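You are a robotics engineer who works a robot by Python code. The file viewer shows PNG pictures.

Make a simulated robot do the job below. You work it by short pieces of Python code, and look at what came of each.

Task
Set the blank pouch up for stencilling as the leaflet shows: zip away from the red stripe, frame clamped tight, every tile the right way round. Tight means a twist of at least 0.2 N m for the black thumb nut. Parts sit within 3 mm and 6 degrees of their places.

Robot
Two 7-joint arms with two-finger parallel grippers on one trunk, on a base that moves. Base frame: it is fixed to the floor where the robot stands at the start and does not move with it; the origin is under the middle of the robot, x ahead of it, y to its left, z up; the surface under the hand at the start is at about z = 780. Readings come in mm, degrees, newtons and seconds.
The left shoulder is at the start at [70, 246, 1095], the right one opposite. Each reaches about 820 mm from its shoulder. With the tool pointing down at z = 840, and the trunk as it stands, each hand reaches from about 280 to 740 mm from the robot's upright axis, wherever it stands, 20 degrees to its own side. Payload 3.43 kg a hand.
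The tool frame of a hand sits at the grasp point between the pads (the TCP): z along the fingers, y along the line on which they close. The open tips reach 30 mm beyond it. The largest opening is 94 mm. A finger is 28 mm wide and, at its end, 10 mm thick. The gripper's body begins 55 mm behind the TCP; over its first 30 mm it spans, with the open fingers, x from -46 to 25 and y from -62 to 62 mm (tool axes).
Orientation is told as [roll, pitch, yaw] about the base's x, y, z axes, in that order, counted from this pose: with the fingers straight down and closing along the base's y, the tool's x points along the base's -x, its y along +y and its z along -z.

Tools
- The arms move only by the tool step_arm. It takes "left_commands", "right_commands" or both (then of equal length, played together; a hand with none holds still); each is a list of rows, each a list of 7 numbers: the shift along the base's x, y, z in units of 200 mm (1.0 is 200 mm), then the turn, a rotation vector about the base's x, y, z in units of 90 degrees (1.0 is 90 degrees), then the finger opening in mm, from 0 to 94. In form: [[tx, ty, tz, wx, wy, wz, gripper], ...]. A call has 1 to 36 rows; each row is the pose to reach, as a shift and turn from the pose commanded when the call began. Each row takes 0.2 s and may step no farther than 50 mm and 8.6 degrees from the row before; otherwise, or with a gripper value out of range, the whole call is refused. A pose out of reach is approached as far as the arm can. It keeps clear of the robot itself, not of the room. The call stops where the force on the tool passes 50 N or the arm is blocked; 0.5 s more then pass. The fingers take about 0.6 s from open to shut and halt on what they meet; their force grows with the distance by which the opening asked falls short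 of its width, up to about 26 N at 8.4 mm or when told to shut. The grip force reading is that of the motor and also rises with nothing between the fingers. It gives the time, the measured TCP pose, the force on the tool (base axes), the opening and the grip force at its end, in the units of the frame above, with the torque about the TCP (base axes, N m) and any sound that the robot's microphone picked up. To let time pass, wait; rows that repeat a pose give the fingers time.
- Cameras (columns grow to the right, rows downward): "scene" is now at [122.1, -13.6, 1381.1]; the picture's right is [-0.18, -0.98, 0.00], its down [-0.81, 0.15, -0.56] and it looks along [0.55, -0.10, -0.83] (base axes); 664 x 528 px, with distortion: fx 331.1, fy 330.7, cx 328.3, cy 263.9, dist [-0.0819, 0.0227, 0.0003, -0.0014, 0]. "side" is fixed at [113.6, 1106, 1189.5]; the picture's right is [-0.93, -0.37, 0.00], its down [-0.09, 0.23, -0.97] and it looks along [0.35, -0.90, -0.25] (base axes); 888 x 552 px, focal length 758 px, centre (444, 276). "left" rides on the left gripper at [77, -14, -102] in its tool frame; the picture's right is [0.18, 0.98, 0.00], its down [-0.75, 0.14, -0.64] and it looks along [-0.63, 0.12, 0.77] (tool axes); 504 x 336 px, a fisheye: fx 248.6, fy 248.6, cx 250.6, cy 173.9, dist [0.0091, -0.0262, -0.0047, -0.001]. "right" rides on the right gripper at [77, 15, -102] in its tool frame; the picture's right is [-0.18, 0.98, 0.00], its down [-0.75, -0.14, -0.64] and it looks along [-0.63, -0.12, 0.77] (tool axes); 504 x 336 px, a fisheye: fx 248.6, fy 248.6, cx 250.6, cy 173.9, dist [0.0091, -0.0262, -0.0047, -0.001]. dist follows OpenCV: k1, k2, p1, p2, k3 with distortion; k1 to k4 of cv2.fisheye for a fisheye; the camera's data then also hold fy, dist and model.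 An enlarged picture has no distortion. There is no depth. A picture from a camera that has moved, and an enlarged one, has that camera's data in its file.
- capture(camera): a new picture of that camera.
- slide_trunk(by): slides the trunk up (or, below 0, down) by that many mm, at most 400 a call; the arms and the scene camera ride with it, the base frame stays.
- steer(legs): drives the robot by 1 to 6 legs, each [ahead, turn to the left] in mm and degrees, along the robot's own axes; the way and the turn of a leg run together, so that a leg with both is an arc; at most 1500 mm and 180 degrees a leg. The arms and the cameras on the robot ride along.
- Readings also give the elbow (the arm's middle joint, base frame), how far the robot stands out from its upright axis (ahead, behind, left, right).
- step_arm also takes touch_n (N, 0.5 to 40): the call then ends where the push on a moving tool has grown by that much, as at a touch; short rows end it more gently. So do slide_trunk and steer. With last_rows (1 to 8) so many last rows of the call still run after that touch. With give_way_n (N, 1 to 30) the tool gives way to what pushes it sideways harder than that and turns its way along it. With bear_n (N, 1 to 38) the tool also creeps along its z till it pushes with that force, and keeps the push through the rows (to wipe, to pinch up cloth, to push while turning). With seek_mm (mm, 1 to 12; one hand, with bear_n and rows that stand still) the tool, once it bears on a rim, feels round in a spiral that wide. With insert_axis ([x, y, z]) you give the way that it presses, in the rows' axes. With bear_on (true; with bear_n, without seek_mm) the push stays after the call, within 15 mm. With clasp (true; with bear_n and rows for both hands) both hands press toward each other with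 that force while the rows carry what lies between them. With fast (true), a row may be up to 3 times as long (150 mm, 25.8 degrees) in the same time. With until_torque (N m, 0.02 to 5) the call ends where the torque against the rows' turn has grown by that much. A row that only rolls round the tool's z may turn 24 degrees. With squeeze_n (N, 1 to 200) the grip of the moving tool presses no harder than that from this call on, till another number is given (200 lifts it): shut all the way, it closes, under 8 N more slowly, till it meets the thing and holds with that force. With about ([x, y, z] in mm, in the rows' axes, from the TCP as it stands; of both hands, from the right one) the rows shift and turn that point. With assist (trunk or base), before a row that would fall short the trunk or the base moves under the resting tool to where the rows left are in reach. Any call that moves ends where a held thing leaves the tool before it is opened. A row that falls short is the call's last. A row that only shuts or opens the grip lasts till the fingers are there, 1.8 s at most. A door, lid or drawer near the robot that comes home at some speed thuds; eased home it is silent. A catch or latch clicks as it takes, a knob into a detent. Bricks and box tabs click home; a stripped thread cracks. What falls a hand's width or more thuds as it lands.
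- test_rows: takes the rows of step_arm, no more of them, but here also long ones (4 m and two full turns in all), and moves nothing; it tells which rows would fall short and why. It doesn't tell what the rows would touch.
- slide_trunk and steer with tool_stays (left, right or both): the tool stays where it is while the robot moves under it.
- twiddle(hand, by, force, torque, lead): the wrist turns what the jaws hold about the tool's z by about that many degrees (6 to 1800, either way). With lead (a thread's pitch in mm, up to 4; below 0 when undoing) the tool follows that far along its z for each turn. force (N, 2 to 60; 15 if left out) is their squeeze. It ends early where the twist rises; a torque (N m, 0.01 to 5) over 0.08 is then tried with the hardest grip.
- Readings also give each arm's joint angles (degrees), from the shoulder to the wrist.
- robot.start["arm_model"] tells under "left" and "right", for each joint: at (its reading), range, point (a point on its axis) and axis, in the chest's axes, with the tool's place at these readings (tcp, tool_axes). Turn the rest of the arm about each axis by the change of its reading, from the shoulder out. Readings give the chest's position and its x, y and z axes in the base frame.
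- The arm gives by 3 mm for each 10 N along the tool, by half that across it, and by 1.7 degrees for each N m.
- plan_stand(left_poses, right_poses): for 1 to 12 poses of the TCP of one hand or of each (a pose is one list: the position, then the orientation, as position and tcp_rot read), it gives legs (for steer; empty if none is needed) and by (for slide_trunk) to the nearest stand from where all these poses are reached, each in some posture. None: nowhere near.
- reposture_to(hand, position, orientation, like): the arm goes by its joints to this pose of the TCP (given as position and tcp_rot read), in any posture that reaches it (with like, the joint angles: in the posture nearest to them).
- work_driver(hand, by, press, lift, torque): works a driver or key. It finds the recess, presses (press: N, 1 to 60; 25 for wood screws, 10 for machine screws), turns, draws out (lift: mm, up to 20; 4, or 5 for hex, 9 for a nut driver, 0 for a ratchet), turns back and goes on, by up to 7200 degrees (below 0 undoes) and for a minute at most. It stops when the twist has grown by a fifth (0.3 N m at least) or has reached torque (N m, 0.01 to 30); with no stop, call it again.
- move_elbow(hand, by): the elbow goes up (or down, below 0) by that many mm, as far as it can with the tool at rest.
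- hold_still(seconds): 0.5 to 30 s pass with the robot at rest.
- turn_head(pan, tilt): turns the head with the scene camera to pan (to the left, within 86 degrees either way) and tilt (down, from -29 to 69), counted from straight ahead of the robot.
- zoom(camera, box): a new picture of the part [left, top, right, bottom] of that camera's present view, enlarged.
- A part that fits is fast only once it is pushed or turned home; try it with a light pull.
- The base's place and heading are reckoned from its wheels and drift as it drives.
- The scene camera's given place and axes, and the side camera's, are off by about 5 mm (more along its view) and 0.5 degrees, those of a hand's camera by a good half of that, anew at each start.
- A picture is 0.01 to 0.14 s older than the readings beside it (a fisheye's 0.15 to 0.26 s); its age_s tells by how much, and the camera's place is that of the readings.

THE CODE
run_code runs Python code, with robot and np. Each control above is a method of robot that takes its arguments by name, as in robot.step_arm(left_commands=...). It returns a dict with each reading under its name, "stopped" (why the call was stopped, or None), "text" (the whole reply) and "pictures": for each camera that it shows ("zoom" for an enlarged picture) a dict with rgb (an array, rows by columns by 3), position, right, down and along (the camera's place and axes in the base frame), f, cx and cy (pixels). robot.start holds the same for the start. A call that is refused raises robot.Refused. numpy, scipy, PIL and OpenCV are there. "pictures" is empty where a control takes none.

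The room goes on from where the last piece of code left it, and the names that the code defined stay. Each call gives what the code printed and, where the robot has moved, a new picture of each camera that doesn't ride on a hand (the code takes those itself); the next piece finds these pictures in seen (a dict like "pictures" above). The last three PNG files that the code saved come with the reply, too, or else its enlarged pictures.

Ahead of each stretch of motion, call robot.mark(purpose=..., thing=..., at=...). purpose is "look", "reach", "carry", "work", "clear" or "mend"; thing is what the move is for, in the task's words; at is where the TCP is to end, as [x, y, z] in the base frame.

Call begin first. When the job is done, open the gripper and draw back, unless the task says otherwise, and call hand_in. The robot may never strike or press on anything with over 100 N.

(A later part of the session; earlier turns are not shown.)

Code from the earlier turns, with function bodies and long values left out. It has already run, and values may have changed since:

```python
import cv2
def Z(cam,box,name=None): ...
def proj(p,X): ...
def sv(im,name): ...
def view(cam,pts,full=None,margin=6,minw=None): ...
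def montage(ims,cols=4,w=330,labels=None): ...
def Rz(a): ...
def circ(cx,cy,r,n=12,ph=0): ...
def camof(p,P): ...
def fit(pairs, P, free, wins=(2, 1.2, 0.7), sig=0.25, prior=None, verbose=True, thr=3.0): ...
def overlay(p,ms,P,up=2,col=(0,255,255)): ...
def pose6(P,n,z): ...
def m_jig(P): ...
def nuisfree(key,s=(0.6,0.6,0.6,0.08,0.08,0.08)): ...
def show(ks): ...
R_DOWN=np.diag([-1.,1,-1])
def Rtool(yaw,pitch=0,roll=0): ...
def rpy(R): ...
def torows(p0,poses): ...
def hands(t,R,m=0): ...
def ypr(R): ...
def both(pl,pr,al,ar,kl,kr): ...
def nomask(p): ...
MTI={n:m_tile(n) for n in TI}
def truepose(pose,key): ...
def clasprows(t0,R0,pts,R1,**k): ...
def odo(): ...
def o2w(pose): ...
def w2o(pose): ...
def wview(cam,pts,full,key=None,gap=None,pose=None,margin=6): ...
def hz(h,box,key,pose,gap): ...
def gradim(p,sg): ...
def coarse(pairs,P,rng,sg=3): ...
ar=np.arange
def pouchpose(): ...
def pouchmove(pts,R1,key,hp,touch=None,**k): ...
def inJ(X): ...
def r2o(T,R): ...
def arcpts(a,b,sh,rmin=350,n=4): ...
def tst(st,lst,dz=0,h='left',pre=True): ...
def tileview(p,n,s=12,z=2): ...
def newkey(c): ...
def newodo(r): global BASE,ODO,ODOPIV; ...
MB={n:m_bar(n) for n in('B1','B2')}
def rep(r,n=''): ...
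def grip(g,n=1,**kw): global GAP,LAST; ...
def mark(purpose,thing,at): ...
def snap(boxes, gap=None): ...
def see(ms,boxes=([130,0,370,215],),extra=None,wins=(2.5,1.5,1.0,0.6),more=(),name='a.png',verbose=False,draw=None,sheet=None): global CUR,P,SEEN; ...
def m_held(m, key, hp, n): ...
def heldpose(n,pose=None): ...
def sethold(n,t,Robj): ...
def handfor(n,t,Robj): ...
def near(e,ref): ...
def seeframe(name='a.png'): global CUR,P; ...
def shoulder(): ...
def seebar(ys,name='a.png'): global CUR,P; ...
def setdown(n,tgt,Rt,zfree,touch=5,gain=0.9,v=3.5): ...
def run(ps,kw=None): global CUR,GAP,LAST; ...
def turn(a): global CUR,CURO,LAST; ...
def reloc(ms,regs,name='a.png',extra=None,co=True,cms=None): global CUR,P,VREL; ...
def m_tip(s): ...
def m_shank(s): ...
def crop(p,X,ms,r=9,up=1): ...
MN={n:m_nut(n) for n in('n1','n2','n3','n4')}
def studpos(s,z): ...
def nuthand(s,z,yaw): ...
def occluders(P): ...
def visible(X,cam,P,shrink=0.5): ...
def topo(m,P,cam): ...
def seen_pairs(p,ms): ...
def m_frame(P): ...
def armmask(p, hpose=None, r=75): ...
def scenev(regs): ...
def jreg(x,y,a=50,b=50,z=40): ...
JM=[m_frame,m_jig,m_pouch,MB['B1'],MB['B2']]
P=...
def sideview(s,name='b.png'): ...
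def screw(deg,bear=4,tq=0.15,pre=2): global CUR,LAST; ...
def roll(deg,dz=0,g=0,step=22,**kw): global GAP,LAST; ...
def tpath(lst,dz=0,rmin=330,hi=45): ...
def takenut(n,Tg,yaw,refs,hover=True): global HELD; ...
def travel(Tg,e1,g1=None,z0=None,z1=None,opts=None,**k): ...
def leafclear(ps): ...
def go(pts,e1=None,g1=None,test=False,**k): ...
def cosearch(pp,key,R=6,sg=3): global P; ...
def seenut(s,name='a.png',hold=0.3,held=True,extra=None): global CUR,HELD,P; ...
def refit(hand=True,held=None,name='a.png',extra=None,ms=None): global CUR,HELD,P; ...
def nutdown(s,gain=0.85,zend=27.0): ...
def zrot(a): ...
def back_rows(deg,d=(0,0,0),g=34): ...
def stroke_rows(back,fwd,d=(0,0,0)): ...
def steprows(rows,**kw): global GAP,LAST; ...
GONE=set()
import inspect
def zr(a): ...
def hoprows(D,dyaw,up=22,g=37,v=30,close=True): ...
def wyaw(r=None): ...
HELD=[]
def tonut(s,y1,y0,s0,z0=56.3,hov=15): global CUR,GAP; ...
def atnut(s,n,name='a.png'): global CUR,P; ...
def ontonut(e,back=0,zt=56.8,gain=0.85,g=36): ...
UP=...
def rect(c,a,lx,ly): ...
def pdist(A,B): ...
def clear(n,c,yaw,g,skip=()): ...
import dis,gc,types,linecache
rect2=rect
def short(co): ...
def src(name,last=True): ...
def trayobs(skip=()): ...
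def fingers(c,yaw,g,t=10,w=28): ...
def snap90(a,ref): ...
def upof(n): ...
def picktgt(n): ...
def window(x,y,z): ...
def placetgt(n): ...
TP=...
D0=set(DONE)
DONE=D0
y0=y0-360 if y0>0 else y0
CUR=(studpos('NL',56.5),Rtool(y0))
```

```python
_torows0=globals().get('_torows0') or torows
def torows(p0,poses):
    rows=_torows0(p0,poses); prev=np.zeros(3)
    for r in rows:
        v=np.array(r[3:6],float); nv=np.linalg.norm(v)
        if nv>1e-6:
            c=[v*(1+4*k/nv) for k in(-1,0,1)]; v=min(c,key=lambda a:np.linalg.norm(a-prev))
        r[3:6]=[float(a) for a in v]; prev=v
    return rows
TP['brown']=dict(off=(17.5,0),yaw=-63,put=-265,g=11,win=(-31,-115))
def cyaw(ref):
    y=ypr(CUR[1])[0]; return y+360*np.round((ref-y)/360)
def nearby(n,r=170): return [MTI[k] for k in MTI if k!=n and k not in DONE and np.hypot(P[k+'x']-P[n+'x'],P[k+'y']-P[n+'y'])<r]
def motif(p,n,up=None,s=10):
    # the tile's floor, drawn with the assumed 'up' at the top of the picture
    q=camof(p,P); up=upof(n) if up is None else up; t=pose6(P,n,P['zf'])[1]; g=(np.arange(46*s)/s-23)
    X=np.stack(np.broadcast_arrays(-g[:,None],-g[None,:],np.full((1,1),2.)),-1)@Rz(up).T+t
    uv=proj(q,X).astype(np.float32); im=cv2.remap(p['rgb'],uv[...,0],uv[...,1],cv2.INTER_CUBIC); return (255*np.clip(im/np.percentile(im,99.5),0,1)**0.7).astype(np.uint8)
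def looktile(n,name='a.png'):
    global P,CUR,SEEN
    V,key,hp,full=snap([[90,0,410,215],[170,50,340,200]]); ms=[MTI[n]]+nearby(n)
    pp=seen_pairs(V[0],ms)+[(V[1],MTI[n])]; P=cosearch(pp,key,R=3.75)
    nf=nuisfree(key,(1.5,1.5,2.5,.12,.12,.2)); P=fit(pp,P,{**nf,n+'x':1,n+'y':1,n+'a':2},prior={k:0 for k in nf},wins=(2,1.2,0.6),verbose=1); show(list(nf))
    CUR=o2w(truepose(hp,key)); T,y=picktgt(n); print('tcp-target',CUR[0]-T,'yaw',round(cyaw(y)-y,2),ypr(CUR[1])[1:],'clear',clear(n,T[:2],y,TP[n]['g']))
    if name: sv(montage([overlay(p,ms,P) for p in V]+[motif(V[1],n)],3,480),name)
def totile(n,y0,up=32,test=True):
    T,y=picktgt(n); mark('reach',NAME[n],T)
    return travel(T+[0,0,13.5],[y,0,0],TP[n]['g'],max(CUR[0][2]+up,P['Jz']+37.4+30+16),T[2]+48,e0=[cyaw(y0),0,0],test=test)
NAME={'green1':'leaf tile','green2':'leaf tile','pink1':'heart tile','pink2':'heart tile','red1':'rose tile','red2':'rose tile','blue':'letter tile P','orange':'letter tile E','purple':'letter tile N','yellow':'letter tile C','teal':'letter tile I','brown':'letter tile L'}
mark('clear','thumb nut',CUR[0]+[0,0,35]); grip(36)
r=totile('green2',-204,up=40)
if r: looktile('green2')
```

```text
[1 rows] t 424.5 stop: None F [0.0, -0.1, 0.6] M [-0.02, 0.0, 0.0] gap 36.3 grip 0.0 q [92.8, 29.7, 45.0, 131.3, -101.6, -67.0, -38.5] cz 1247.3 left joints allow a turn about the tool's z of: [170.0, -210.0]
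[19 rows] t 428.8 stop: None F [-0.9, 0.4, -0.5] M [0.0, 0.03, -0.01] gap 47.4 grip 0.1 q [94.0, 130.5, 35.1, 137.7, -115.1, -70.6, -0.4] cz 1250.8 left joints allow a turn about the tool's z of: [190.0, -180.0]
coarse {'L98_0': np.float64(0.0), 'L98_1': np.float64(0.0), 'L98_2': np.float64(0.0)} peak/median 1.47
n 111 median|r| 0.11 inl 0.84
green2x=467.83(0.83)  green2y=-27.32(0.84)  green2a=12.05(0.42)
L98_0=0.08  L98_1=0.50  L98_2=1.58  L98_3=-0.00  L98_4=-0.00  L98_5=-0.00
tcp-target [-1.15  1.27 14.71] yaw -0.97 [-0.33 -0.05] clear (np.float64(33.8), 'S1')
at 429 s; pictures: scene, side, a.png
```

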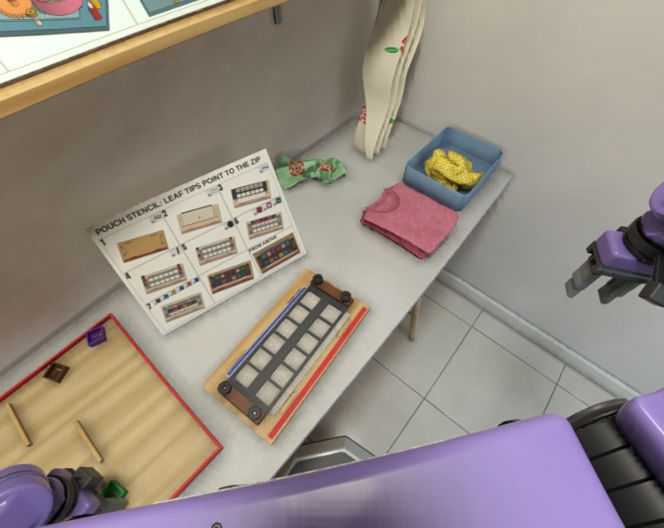

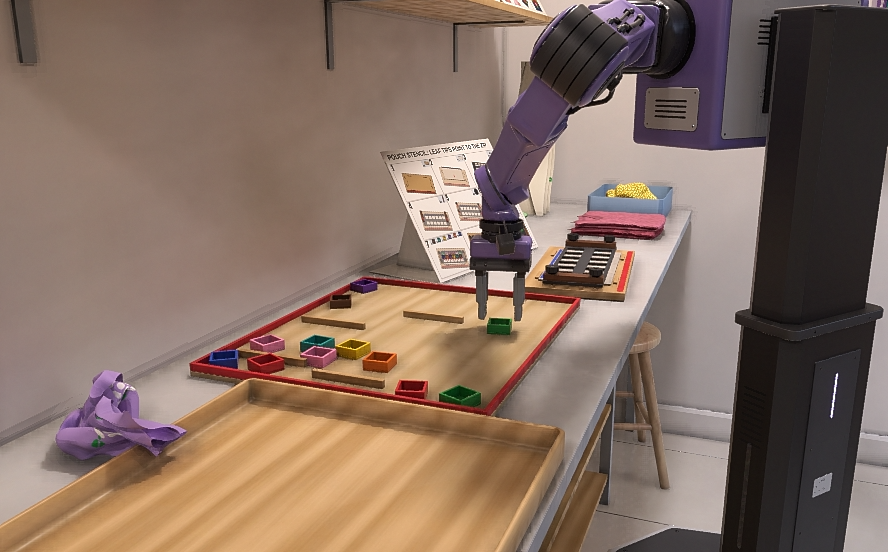

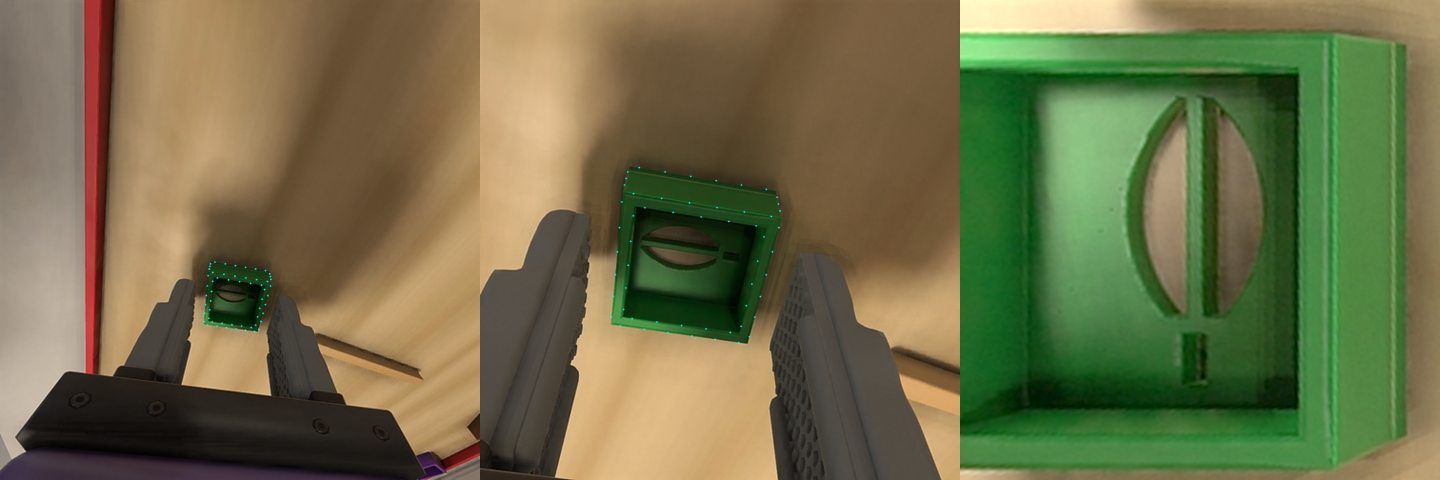

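```python
def grabtile(n,gain=0.85,name='c.png',dz=None):
    global P,CUR,HELD
    T,y=picktgt(n); y0=cyaw(y); T0=CUR[0].copy(); h=T0[2]-T[2]; h=dz or 0.5*(h+13.5); T0[2]=T[2]+h; CUR=(T0,CUR[1]); d=np.r_[(T-T0)[:2]*gain,0]; R1=Rtool(y); g=TP[n]['g']
    r=run([(T0+d*k+[0,0,-h*f],R1,g) for k,f in((0.9,0.17),(1,0.42),(1,0.73),(1,1))],dict(touch_n=4))
    if r['stopped']: print('STOPPED'); return False
    r=grip(0); w=38 if g>30 else 3
    V,key,hp,full=snap([[90,0,410,215],[170,50,340,200]]); ms=[MTI[n]]+nearby(n)
    pp=seen_pairs(V[0],ms)+[(V[1],MTI[n])]
    P=coarse([(V[0],MTI[n]),(V[1],MTI[n])],P,{n+'x':ar(-3,3.1,.75),n+'y':ar(-3,3.1,.75),key+'_2':ar(-3,3.1,1.5)})
    nf=nuisfree(key,(1.2,1.2,2,.12,.12,.15)); P=fit(pp,P,{**nf,n+'x':2,n+'y':2,n+'a':2},prior={k:0 for k in nf},wins=(2,1.2,0.6),verbose=1)
    CUR=o2w(truepose(hp,key)); Rn_,tn=pose6(P,n,P['zf']); sethold('hT',tn,Rn_); P['hTp']=P['hTr']=0.; show('hTx hTy hTz hTa')
    TP[n]['uprel']=snap90(upof(n)-cyaw(y),0); GONE.add(n)
    if name: sv(montage([overlay(p,ms,P) for p in V],2,420),name)
    return w-3.6<r['left_finger_gap']<w+1
def slot(n,z):
    # hand pose that puts the held tile's bottom at height z in its window, motif upright
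    q=TP[n]; up=P['Fa']-90; yw=snap90(q['put'],up); assert abs((yw+q['uprel']-up+180)%360-180)<1
    a=snap90(yw+P['hTa'],up); T,R=handfor('hT',window(*q['win'],z),Rz(a)); return T,near(ypr(R),yw),a
def toslot(n,test=True,hov=15.5):
    T,e1,a=slot(n,hov); mark('carry',NAME[n],slot(n,4.6)[0]); zs=P['Jz']+37.4+14-P['hTz']
    return travel(T,[e1[0],0,0],None,max(CUR[0][2]+45,zs-12),zs,e0=[cyaw(TP[n]['yaw']),0,0],test=test,drop=22)
def placed(): return [MTI[k] for k in DONE]
def lookslot(n,name='a.png',hold=0.25):
    global P,CUR,HELD
    V,key,hp,full=snap([[70,0,430,215],[170,50,340,200]]); mh=m_held(MTI[n],key,hp,'hT'); HELD=[('tile',mh)]; ms=JM+placed()+[MN[k] for k in MN]
    P=cosearch(seen_pairs(V[0],ms),key,R=3)
    pp=sum([seen_pairs(p,ms) for p in V],[])+[(V[1],mh)]
    nf=nuisfree(key,(1.5,1.5,3,.15,.15,.3)); P=fit(pp,P,{**nf,'hTx':hold,'hTy':hold,'hTz':hold,'hTa':hold},prior={k:0 for k in nf},wins=(1.5,1,0.6),verbose=1); show(list(nf))
    CUR=o2w(truepose(hp,key)); t,R=heldpose('hT'); e=t-window(*TP[n]['win'],0); da=(ypr(R@R_DOWN)[0]-(P['Fa']-90)+45)%90-45
    print('tile - window',e,'turn',round(da,2),'tilt',ypr(CUR[1])[1:])
    if name:
        zs=view('side',[window(TP[n]['win'][0]+i,TP[n]['win'][1],k) for i in(-45,45) for k in(0,45)])
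        sv(montage([overlay(p,ms+[mh],P) for p in V]+[overlay(zs,[mh,m_frame],P)],3,500),name)
    return e,da
ok=grabtile('green2'); print(ok)
if ok:
    r=toslot('green2')
    if r: e,da=lookslot('green2')
```

```text
[4 rows] t 430.0 stop: None F [0.7, -0.1, -0.7] M [-0.01, 0.02, 0.0] gap 47.4 grip 0.1 q [96.3, 127.9, 31.8, 135.3, -116.5, -69.6, 2.1] cz 1250.7 left joints allow a turn about the tool's z of: [190.0, -180.0]
[1 rows] t 431.0 stop: None F [0.2, 0.2, 0.1] M [-0.01, 0.01, 0.03] gap 36.6 grip 26.1 q [96.3, 127.9, 31.8, 135.3, -116.5, -69.6, 2.0] cz 1250.7 left joints allow a turn about the tool's z of: [190.0, -180.0]
coarse {'green2x': np.float64(0.75), 'green2y': np.float64(2.25), 'L99_2': np.float64(-3.0)} peak/median 1.35
n 59 median|r| 0.07 inl 0.93
green2x=468.69(1.05)  green2y=-27.24(1.06)  green2a=12.17(0.63)
hTx=-0.48  hTy=0.03  hTz=-38.92  hTa=89.95
True
[26 rows] t 436.8 stop: None F [0.7, 0.7, -0.1] M [0.0, 0.01, 0.0] gap 36.6 grip 26.3 q [89.4, 36.8, 53.1, 119.0, -91.2, -68.5, -120.2] cz 1246.2 left joints allow a turn about the tool's z of: [50.0, -290.0]
coarse {'L100_0': np.float64(-0.75), 'L100_1': np.float64(2.25), 'L100_2': np.float64(1.5)} peak/median 1.35
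n 500 median|r| 0.14 inl 0.81
hTx=-0.53(0.15)  hTy=0.04(0.17)  hTz=-38.91(0.23)  hTa=89.94(0.24)
L100_0=-0.13  L100_1=2.55  L100_2=0.31  L100_3=0.08  L100_4=0.05  L100_5=0.03
tile - window [-1.34  0.31 15.38] turn -0.01 tilt [-0.38  0.38]
at 437 s; pictures: scene, side, c.png, a.png
```

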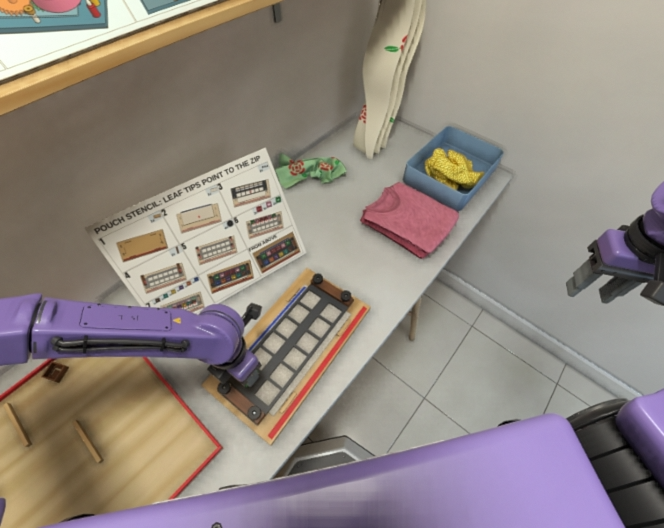

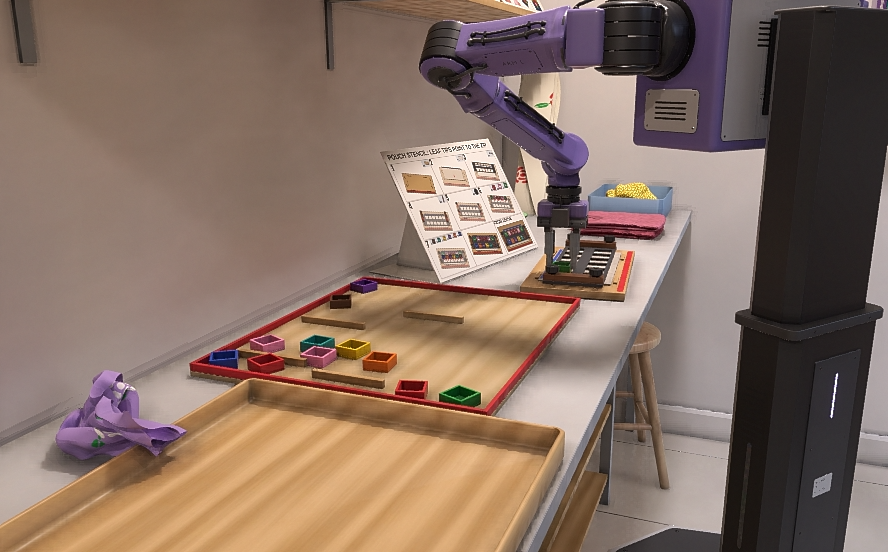

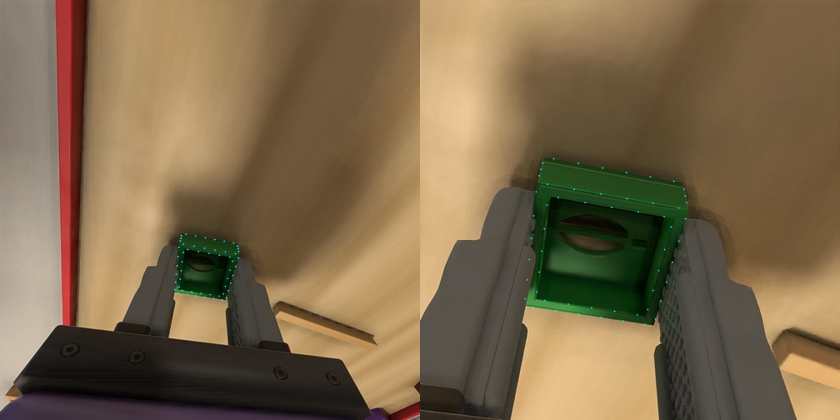

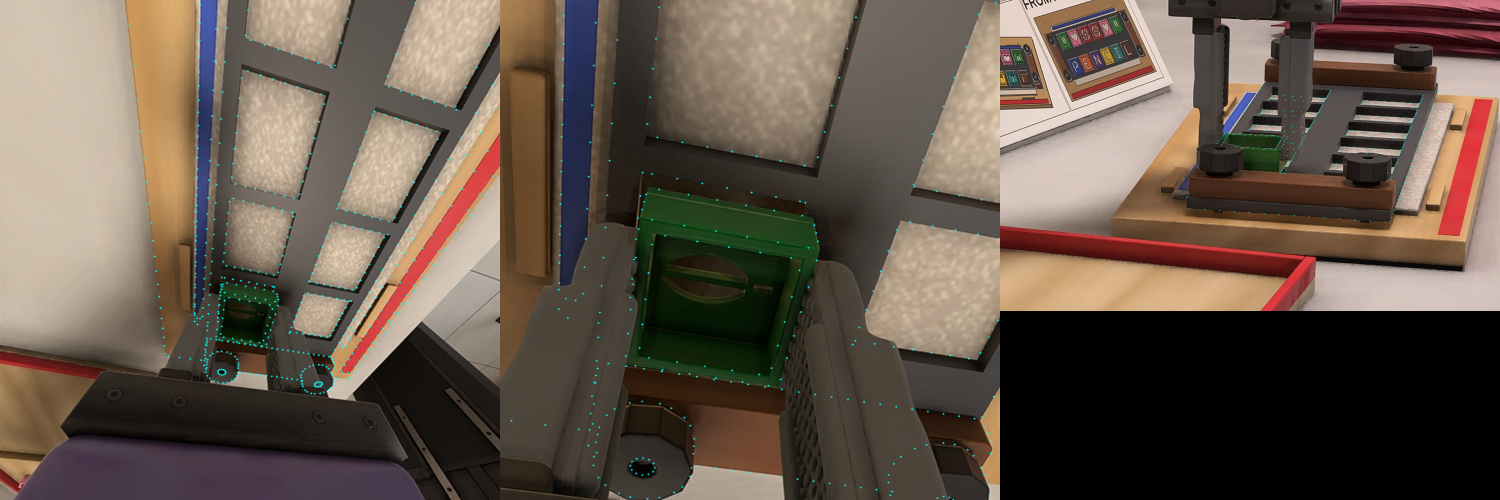

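```python
print(src('refit')[-1][1]); print(src('hz')[-1][1]); print(src('addmask')[-1][1])
V,key,hp,full=snap([[70,0,430,215],[170,50,340,200]]); mh=m_held(MTI['green2'],key,hp,'hT'); HELD=[('tile',mh)]; ms=JM+[MN[k] for k in MN]
P=cosearch(seen_pairs(V[0],ms),key,R=3)
VS,nS=scenev([jreg(0,120,100,70),jreg(0,0,100,70),jreg(0,-120,100,70)]); zs=armmask(view('side',jreg(0,0,100,190,45)))
pp=sum([seen_pairs(p,ms) for p in V+VS+[zs]],[])+[(V[1],mh)]
nf=nuisfree(key,(1.5,1.5,3,.15,.15,.3))
fr={k:1 for k in 'Fx Fy B1x B1y B2x B2y Ux Uy Jx Jy'.split()}; fr.update({k:.3 for k in 'Ja Fa B1a B2a Ua Fz B1z B2z'.split()}); fr.update({n_+c:1 for n_ in MN for c in 'xy'}); fr.update({n_+'a':15 for n_ in MN})
P=fit(pp,P,{**nf,**nS,**fr},prior={k:0 for k in {**nf,**nS}},wins=(1.5,1,0.6),verbose=1); show(list(nf)+list(nS))
for k in ('F','B1','B2','U'): print(k,inJ([P[k+'x'],P[k+'y'],P[k+'z']]).round(2),round(P[k+'a']-P['Ja'],2))
CUR=o2w(truepose(hp,key)); e,da=lookslot('green2')
```

```text
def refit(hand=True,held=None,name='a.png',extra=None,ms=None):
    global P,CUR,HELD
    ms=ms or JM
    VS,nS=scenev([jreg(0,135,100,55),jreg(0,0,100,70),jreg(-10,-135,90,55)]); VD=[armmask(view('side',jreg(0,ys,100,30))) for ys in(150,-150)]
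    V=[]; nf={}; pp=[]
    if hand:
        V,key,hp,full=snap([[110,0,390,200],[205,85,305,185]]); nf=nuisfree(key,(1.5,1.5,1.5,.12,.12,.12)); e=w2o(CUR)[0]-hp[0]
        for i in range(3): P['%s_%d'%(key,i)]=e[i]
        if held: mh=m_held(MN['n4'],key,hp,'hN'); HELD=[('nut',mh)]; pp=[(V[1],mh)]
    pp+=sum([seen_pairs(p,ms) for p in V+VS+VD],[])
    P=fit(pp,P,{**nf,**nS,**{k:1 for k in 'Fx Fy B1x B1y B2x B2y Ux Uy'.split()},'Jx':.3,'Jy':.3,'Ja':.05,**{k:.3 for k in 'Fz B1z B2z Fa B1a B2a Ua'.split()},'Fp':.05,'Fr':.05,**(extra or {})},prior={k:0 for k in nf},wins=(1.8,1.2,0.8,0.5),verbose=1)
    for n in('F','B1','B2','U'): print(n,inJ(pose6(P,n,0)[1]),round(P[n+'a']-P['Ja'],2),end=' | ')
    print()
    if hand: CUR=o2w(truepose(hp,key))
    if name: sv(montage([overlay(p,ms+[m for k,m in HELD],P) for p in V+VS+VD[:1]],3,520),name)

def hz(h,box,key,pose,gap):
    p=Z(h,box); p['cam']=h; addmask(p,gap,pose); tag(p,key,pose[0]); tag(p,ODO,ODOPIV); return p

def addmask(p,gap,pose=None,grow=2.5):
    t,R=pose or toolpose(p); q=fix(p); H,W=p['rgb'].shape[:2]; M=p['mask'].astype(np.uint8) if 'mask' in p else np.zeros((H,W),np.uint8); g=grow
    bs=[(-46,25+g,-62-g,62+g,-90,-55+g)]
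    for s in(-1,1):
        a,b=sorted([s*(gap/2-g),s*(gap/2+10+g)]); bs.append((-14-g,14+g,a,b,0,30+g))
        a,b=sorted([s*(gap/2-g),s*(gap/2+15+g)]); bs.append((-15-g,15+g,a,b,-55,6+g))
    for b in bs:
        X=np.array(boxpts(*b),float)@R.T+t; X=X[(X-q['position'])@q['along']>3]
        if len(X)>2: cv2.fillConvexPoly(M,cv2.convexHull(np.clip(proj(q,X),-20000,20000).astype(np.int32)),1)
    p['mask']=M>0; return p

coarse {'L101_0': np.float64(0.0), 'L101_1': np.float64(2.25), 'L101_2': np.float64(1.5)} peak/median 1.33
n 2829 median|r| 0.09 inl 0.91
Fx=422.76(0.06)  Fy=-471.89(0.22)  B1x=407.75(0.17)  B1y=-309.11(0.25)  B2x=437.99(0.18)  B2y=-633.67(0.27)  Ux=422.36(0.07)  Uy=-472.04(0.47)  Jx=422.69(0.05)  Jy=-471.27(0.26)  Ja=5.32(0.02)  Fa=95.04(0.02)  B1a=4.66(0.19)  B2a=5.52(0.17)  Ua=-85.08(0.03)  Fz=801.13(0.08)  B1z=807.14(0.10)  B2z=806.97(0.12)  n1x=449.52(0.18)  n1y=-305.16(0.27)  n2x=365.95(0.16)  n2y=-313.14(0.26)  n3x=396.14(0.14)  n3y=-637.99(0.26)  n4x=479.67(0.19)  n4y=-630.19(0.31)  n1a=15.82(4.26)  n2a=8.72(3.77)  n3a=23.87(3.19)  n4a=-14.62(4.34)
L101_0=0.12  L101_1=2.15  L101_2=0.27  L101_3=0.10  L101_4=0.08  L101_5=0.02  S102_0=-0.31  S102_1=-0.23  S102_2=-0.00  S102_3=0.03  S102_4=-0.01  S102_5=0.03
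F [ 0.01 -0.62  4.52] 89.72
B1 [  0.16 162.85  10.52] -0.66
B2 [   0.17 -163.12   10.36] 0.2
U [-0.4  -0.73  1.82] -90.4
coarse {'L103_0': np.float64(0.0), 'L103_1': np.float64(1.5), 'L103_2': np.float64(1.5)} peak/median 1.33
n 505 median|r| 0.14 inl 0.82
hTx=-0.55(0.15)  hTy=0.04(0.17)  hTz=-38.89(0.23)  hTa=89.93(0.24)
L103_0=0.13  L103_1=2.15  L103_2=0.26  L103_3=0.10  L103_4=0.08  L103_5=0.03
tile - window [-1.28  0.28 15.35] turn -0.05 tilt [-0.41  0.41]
at 437 s; pictures: a.png
```

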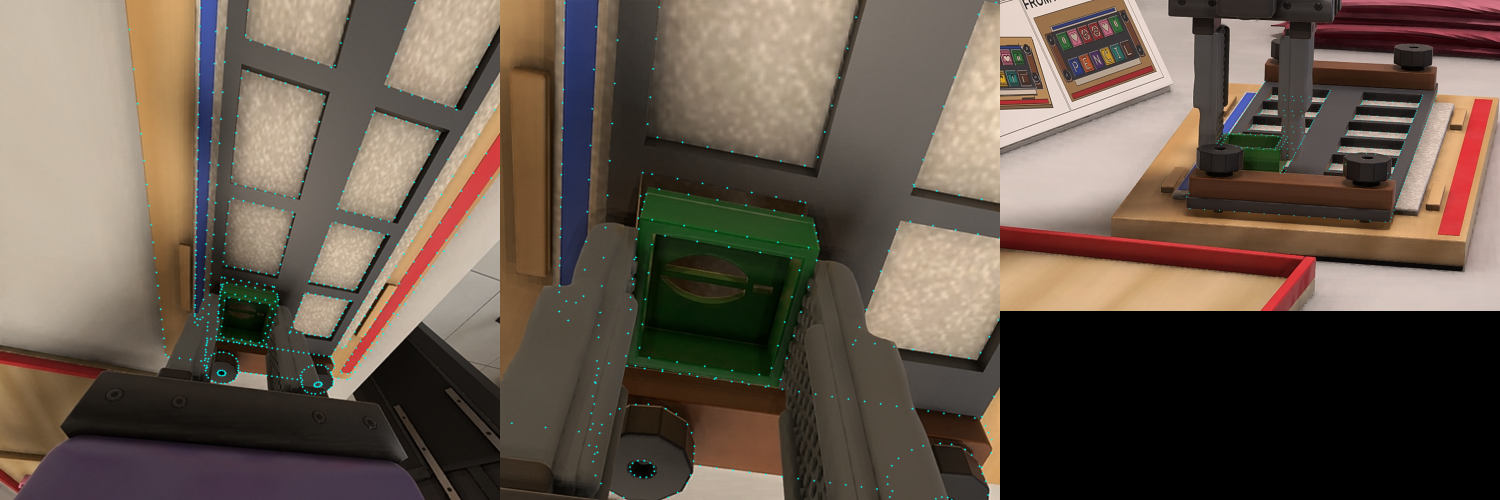

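```python
def puttile(n,e,da,gain=0.85,zend=4.1,touch=4):
    global CUR
    T0,R0=CUR; y=ypr(R0)[0]; Ru=Rtool(y); e0=heldpose('hT',(T0,Ru))[0]-window(*TP[n]['win'],0); d=np.r_[-gain*0.5*(e+e0)[:2],0]; z0=e[2]
    CUR=(T0,Ru); R1=Rtool(y-(da*0.8 if abs(da)>0.35 else 0)); print('shift',d.round(2))
    zs=[z for z in (z0-(z0-11)*0.36,z0-(z0-11)*0.7,11.0) if z0>11.6]+[z for z in (9.6,7.6,5.6,zend) if z<z0-0.5]
    r=run([(T0+d+[0,0,z-z0],R1,0) for z in zs],dict(touch_n=touch)); return r
def settile(n):
    a=snap90(ypr(heldpose('hT')[1]@R_DOWN)[0],P['Fa']-90); W=window(*TP[n]['win'],4.5)
    P[n+'x'],P[n+'y'],P[n+'z'],P[n+'a']=W[0],W[1],W[2],a; UP[n]=P['Fa']-90; DONE.add(n); GONE.discard(n); HELD.clear()
r=puttile('green2',e,da); e,da=lookslot('green2')
```

```text
shift [ 0.96 -0.14  0.  ]
[7 rows] t 439.0 stop: stopped in row 7 (left hand): the force on the tool changed by as much as was asked; the commanded pose now lies on the row's line, as far along as the tool got F [0.9, 0.8, 0.6] M [-0.03, -0.01, -0.02] gap 36.6 grip 25.6 q [88.3, 36.1, 52.5, 117.6, -92.5, -67.2, -120.5] cz 1246.2 left joints allow a turn about the tool's z of: [50.0, -290.0] | stopped in row 7 (left hand): the force on the tool changed by as much as was asked; the commanded pose now lies on the row's line, as far along as the tool got
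coarse {'L104_0': np.float64(0.75), 'L104_1': np.float64(2.25), 'L104_2': np.float64(1.5)} peak/median 1.34
n 452 median|r| 0.13 inl 0.80
hTx=-0.50(0.17)  hTy=0.03(0.20)  hTz=-38.82(0.22)  hTa=89.94(0.24)
L104_0=-0.07  L104_1=2.35  L104_2=0.98  L104_3=0.08  L104_4=0.08  L104_5=0.08
tile - window [-0.56  0.2   5.04] turn 0.07 tilt [-0.32  0.42]
at 439 s; pictures: scene, side, a.png
```

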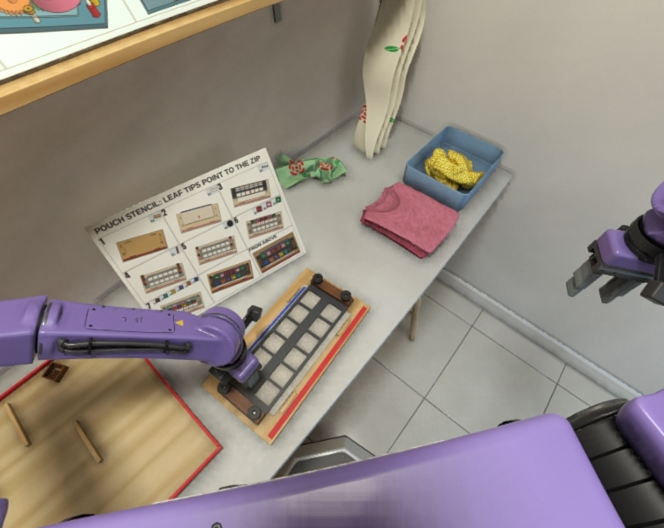

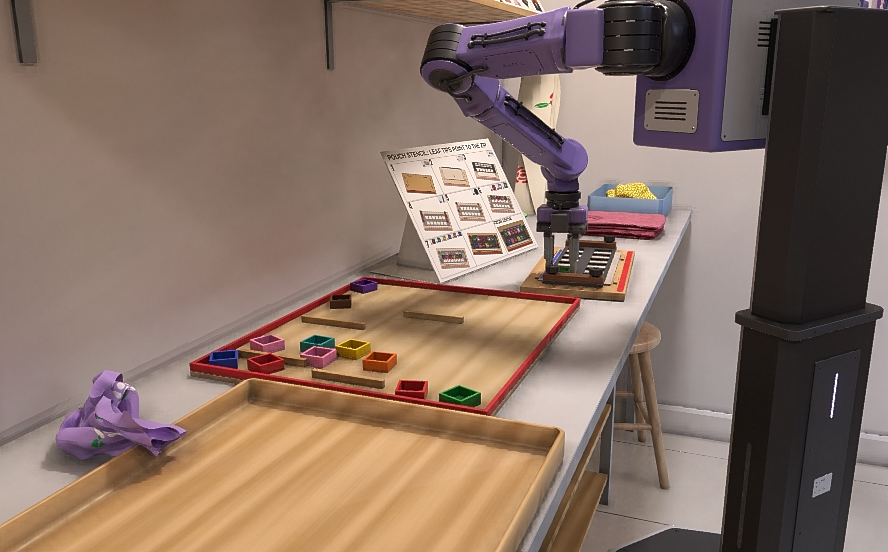

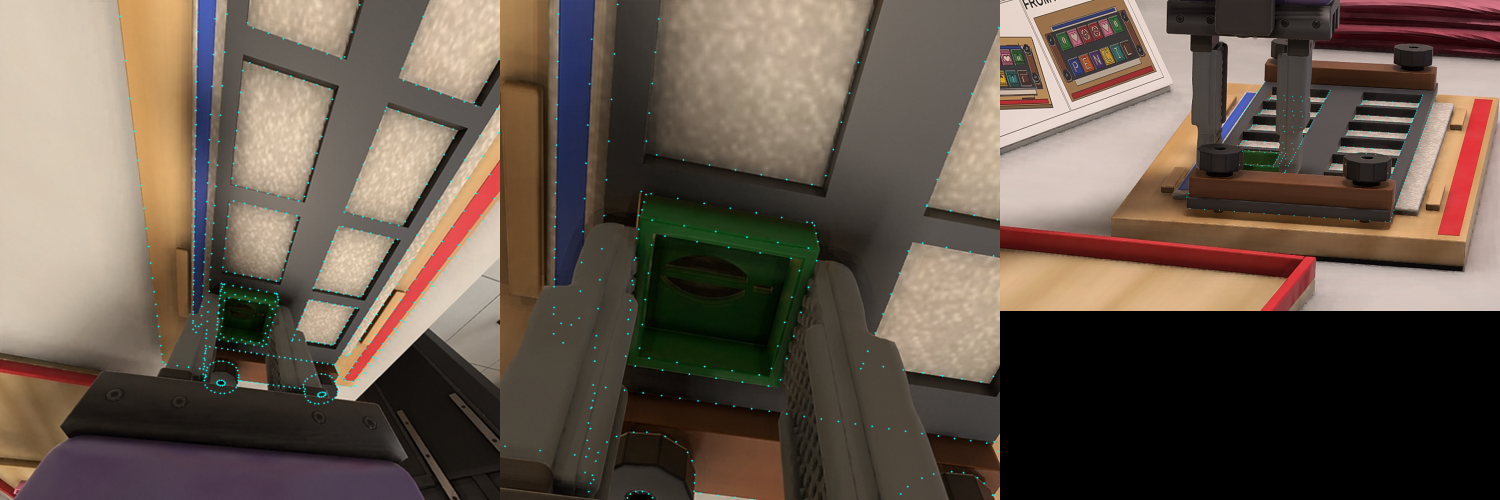

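```python
def leave(n):
    settile(n); mark('clear',NAME[n],CUR[0]+[0,0,35]); return grip(45 if TP[n]['g']>30 else 10)
leave('green2')
r=totile('pink2',-265,up=40)
if r: looktile('pink2')
```

```text
[1 rows] t 439.6 stop: None F [0.0, 0.3, 0.6] M [-0.01, -0.01, -0.01] gap 44.9 grip 0.1 q [88.3, 36.1, 52.5, 117.5, -92.6, -67.2, -120.5] cz 1246.2 left joints allow a turn about the tool's z of: [50.0, -290.0]
[25 rows] t 445.2 stop: None F [0.3, -0.2, -0.1] M [0.0, 0.02, 0.0] gap 44.9 grip 0.0 q [107.3, 118.2, 46.8, 79.2, -73.4, -72.2, -67.6] cz 1246.0 left joints allow a turn about the tool's z of: [100.0, -250.0]
coarse {'L105_0': np.float64(0.0), 'L105_1': np.float64(1.5), 'L105_2': np.float64(1.5)} peak/median 1.30
n 351 median|r| 0.08 inl 0.93
pink2x=671.89(0.15)  pink2y=204.43(0.15)  pink2a=-0.47(0.39)
L105_0=0.69  L105_1=1.30  L105_2=0.74  L105_3=-0.03  L105_4=0.01  L105_5=0.09
tcp-target [-1.14  0.97 13.85] yaw -0.13 [ 0.22 -0.2 ] clear (np.float64(5.0), 'S3')
at 445 s; pictures: scene, side, a.png
```

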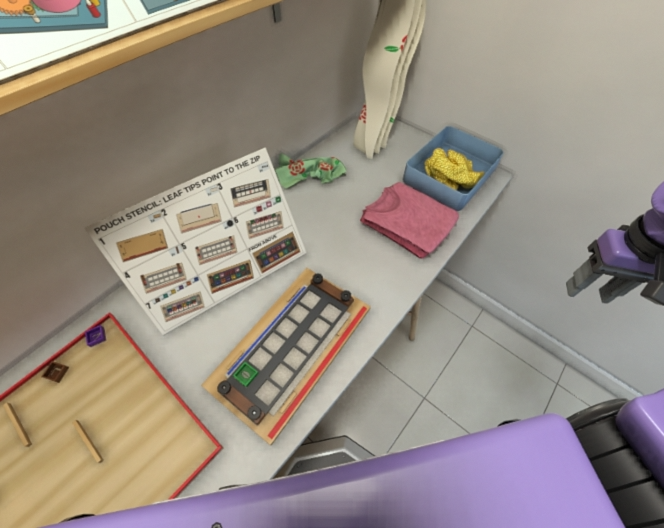

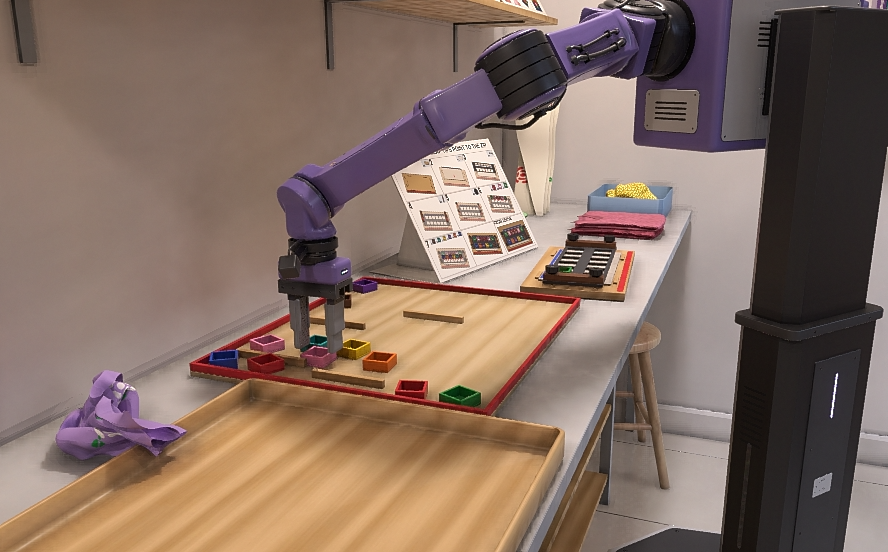

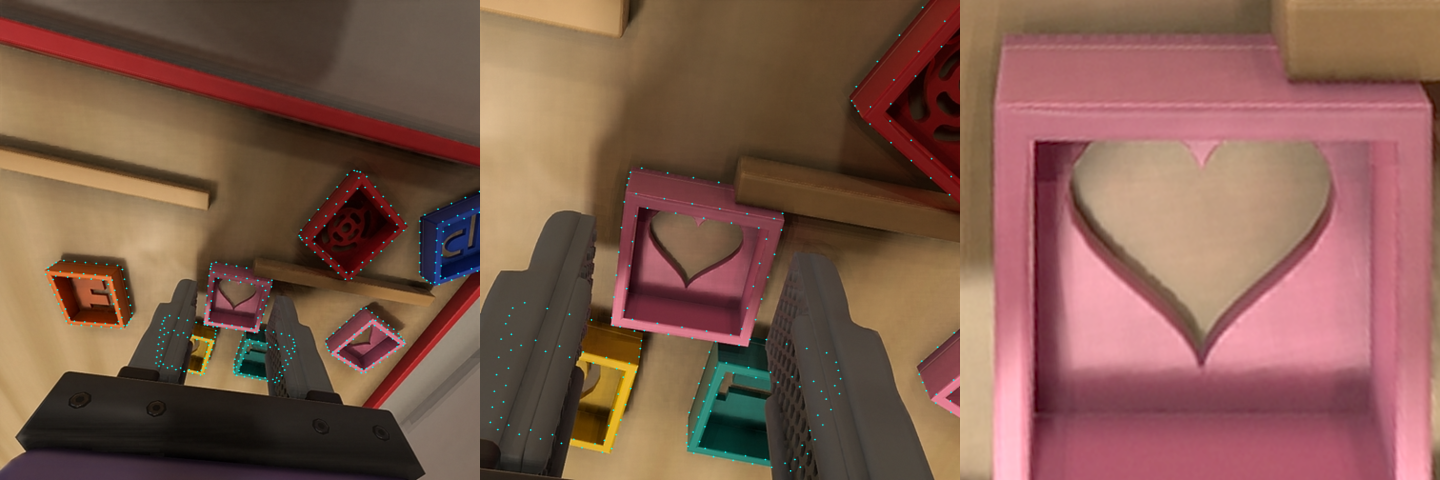

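```python
p=Z('scene',[235,222,315,285]); sv(p['rgb'],'b.png')
ok=grabtile('pink2',name=None); print(ok)
if ok:
    r=toslot('pink2')
    if r: e,da=lookslot('pink2')
```

```text
[4 rows] t 446.4 stop: None F [-0.9, 0.1, -0.1] M [0.03, 0.02, 0.06] gap 44.9 grip 0.1 q [109.3, 116.8, 42.6, 76.9, -72.9, -69.1, -69.4] cz 1246.0 left joints allow a turn about the tool's z of: [100.0, -250.0]
[1 rows] t 447.1 stop: None F [0.0, -0.5, -0.3] M [0.0, -0.01, -0.01] gap 37.0 grip 26.1 q [109.4, 116.7, 42.5, 76.8, -72.9, -69.1, -69.5] cz 1246.0 left joints allow a turn about the tool's z of: [100.0, -250.0]
coarse {'pink2x': np.float64(0.75), 'pink2y': np.float64(-1.5), 'L106_2': np.float64(1.5)} peak/median 1.51
n 281 median|r| 0.07 inl 0.93
pink2x=672.11(0.35)  pink2y=204.45(0.16)  pink2a=-0.27(0.68)
hTx=0.01  hTy=0.01  hTz=-37.81  hTa=90.36
True
[21 rows] t 451.9 stop: None F [0.8, -0.4, 0.4] M [0.01, -0.03, 0.0] gap 37.0 grip 26.8 q [83.3, 7.7, 63.7, 77.7, -70.7, -73.3, -45.0] cz 1245.5 left joints allow a turn about the tool's z of: [130.0, -250.0]
coarse {'L107_0': np.float64(0.0), 'L107_1': np.float64(0.0), 'L107_2': np.float64(1.5)} peak/median 1.20
n 495 median|r| 0.13 inl 0.75
hTx=0.03(0.15)  hTy=0.04(0.19)  hTz=-37.80(0.21)  hTa=90.33(0.24)
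L107_0=-1.49  L107_1=0.34  L107_2=0.28  L107_3=-0.12  L107_4=0.06  L107_5=0.07
tile - window [ 0.46 -1.1  16.27] turn 0.14 tilt [ 0.1  -0.16]
at 452 s; pictures: scene, side, b.png, a.png
```

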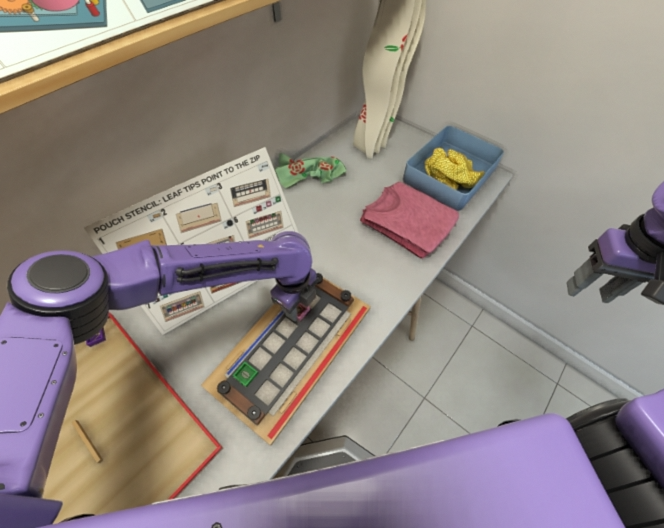

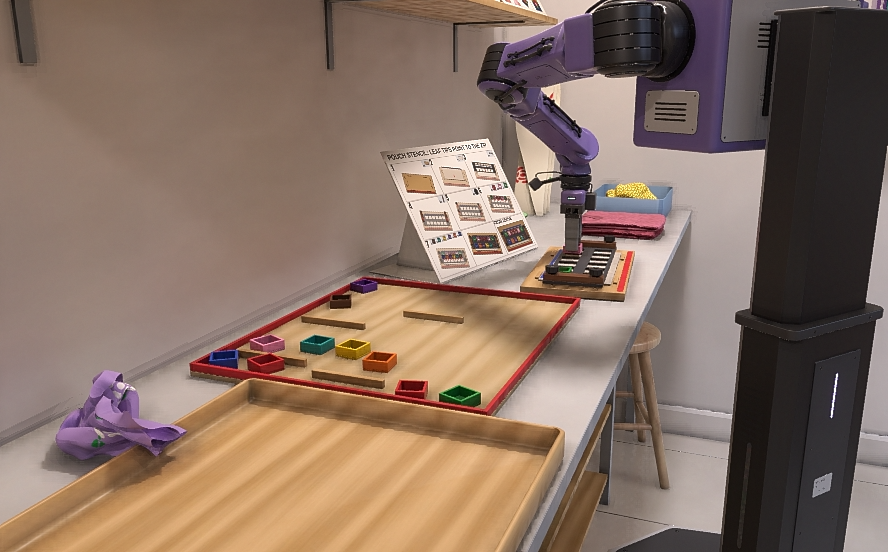

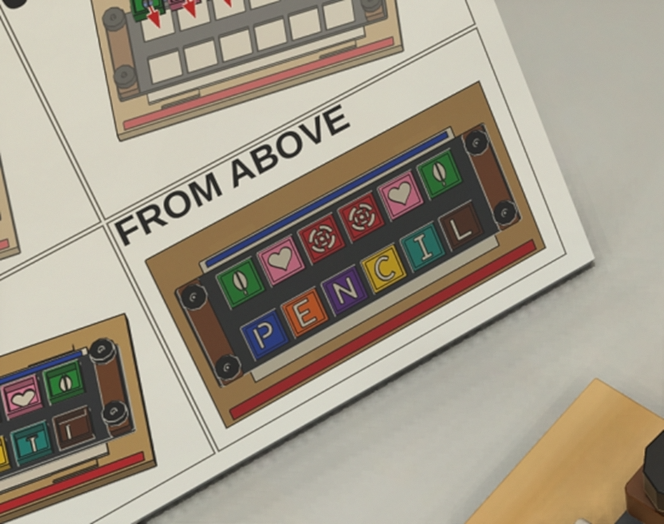

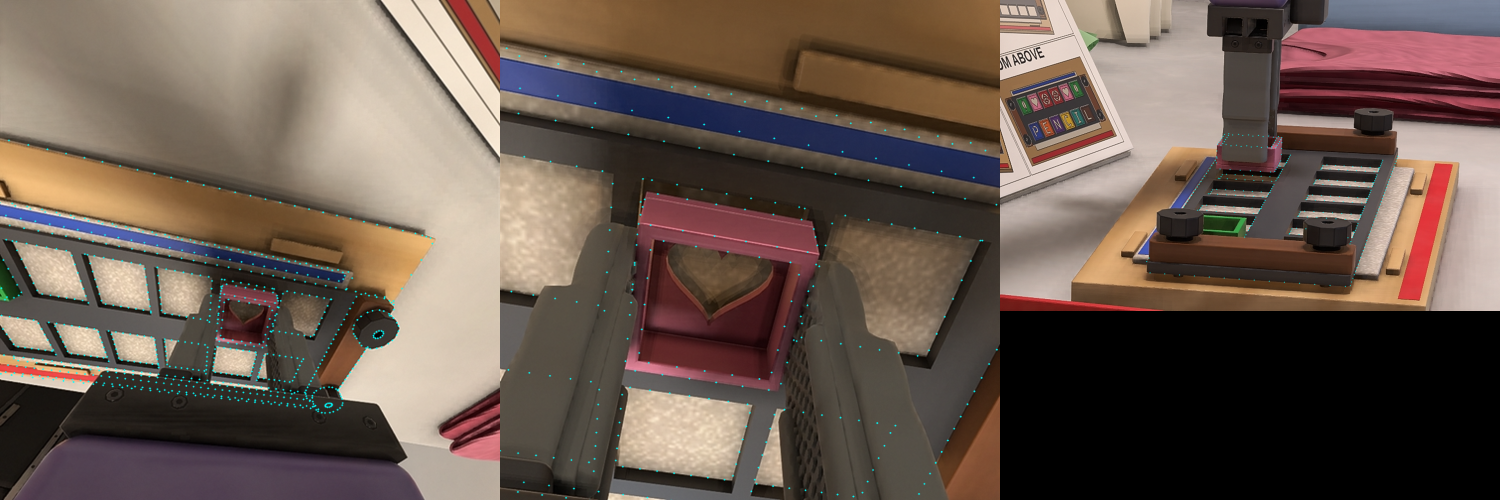

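```python
def lookslot(n,name='a.png',hold=0.25,ms=None):
    global P,CUR,HELD
    V,key,hp,full=snap([[70,0,430,215],[170,50,340,200]]); mh=m_held(MTI[n],key,hp,'hT'); HELD=[('tile',mh)]; al=JM+placed()+[MN[k] for k in MN]; ms=ms or [m_frame,m_jig,MB['B1'],MB['B2']]+[MN[k] for k in MN]
    P=cosearch(seen_pairs(V[0],al),key,R=3)
    pp=sum([seen_pairs(p,ms) for p in V],[])+[(V[1],mh)]
    nf=nuisfree(key,(1.5,1.5,3,.2,.2,.3)); P=fit(pp,P,{**nf,'hTx':hold,'hTy':hold,'hTz':hold,'hTa':hold},prior={k:0 for k in nf},wins=(1.5,1,0.6),verbose=1); show(list(nf))
    CUR=o2w(truepose(hp,key)); t,R=heldpose('hT'); e=t-window(*TP[n]['win'],0); da=(ypr(R@R_DOWN)[0]-(P['Fa']-90)+45)%90-45
    print('tile - window',e,'turn',round(da,2),'tilt',ypr(CUR[1])[1:])
    if name:
        zs=view('side',[window(TP[n]['win'][0]+i,TP[n]['win'][1],k) for i in(-45,45) for k in(0,45)],minw=90)
        sv(montage([overlay(p,ms+[mh],P) for p in V]+[overlay(zs,[mh,m_frame],P)],3,520),name)
    return e,da
e,da=lookslot('pink2',ms=[m_frame],name=None)
e,da=lookslot('pink2')
```

```text
coarse {'L108_0': np.float64(0.0), 'L108_1': np.float64(0.0), 'L108_2': np.float64(1.5)} peak/median 1.19
n 282 median|r| 0.06 inl 0.96
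hTx=0.04(0.15)  hTy=0.06(0.19)  hTz=-37.80(0.21)  hTa=90.31(0.23)
L108_0=-1.47  L108_1=0.33  L108_2=0.23  L108_3=-0.10  L108_4=0.05  L108_5=0.05
tile - window [ 0.49 -1.1  16.22] turn 0.09 tilt [ 0.11 -0.19]
coarse {'L109_0': np.float64(0.0), 'L109_1': np.float64(0.0), 'L109_2': np.float64(1.5)} peak/median 1.20
n 394 median|r| 0.09 inl 0.91
hTx=0.05(0.15)  hTy=0.07(0.19)  hTz=-37.80(0.21)  hTa=90.29(0.23)
L109_0=-1.44  L109_1=0.39  L109_2=0.30  L109_3=-0.15  L109_4=0.09  L109_5=0.07
tile - window [ 0.48 -1.09 16.29] turn 0.1 tilt [ 0.07 -0.14]
at 452 s; pictures: a.png
```

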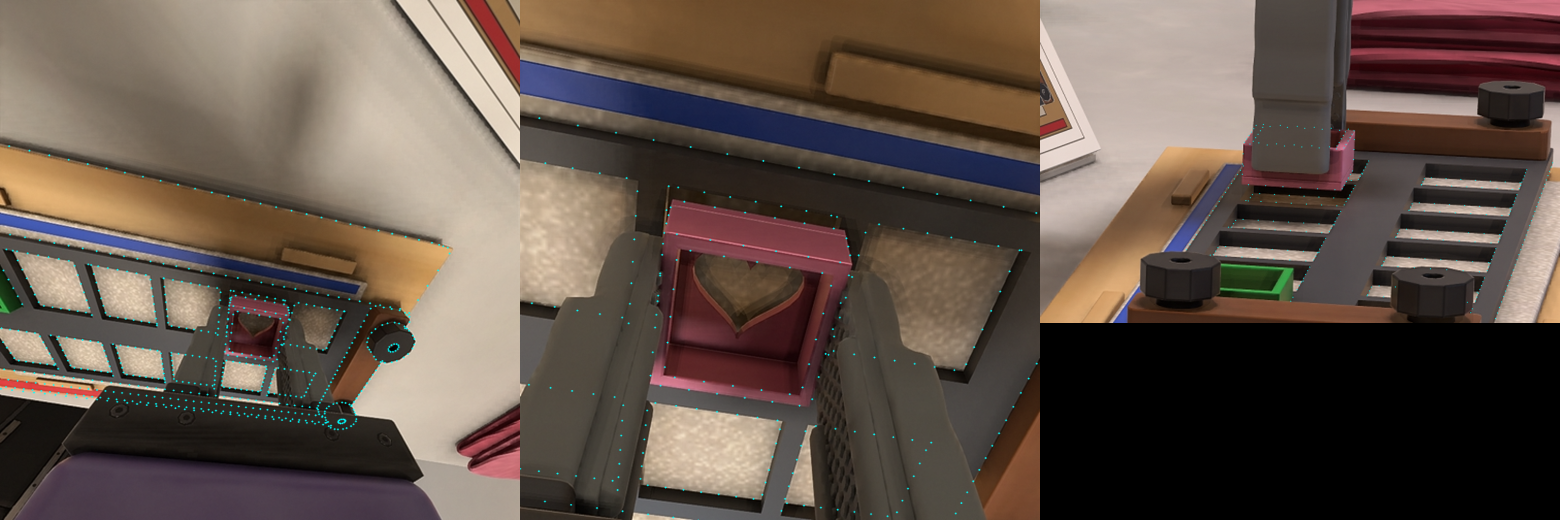

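```python
def seat(n,e,da,name='b.png'):
    r=puttile(n,e,da); e,da=lookslot(n,name=name); ok=e[2]<6.0 and np.abs(e[:2]).max()<1.6; print('seated',ok); return ok,e,da
ok,e,da=seat('pink2',e,da)
if ok:
    leave('pink2'); r=totile('green1',-175,up=40)
    if r: looktile('green1')
```

```text
shift [-0.4   0.97  0.  ]
[7 rows] t 453.7 stop: None F [0.6, -0.1, 2.8] M [-0.05, 0.02, 0.0] gap 37.0 grip 26.2 q [82.1, 7.2, 63.1, 76.3, -71.6, -72.1, -45.8] cz 1245.6 left joints allow a turn about the tool's z of: [130.0, -250.0]
coarse {'L110_0': np.float64(0.75), 'L110_1': np.float64(0.75), 'L110_2': np.float64(1.5)} peak/median 1.23
n 344 median|r| 0.10 inl 0.90
hTx=0.03(0.17)  hTy=0.07(0.23)  hTz=-37.81(0.21)  hTa=90.28(0.24)
L110_0=0.36  L110_1=1.13  L110_2=-0.06  L110_3=-0.05  L110_4=0.12  L110_5=0.02
tile - window [ 0.63 -0.21  4.75] turn 0.1 tilt [ 0.12 -0.14]
seated True
[1 rows] t 454.3 stop: None F [-0.2, 0.8, 0.0] M [0.01, -0.01, 0.02] gap 45.1 grip 0.0 q [82.0, 7.1, 63.0, 76.2, -71.6, -71.9, -45.8] cz 1245.5 left joints allow a turn about the tool's z of: [130.0, -250.0]
[23 rows] t 459.5 stop: None F [-0.4, 1.0, -0.9] M [0.02, -0.01, 0.01] gap 11.2 grip 0.2 q [59.8, 138.1, 46.8, 107.0, -67.1, -28.5, -27.5] cz 1246.0 left joints allow a turn about the tool's z of: [150.0, -310.0]
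coarse {'L111_0': np.float64(3.75), 'L111_1': np.float64(-3.75), 'L111_2': np.float64(3.0)} peak/median 1.32
n 57 median|r| 0.25 inl 0.65
green1x=424.06(0.82)  green1y=272.14(0.57)  green1a=-22.01(0.78)
L111_0=2.86  L111_1=-1.74  L111_2=2.03  L111_3=-0.01  L111_4=-0.01  L111_5=0.01
tcp-target [ 3.21 -4.01 15.32] yaw 0.16 [0.17 0.1 ] clear (np.float64(13.9), 'near')
at 459 s; pictures: scene, side, b.png, a.png
```

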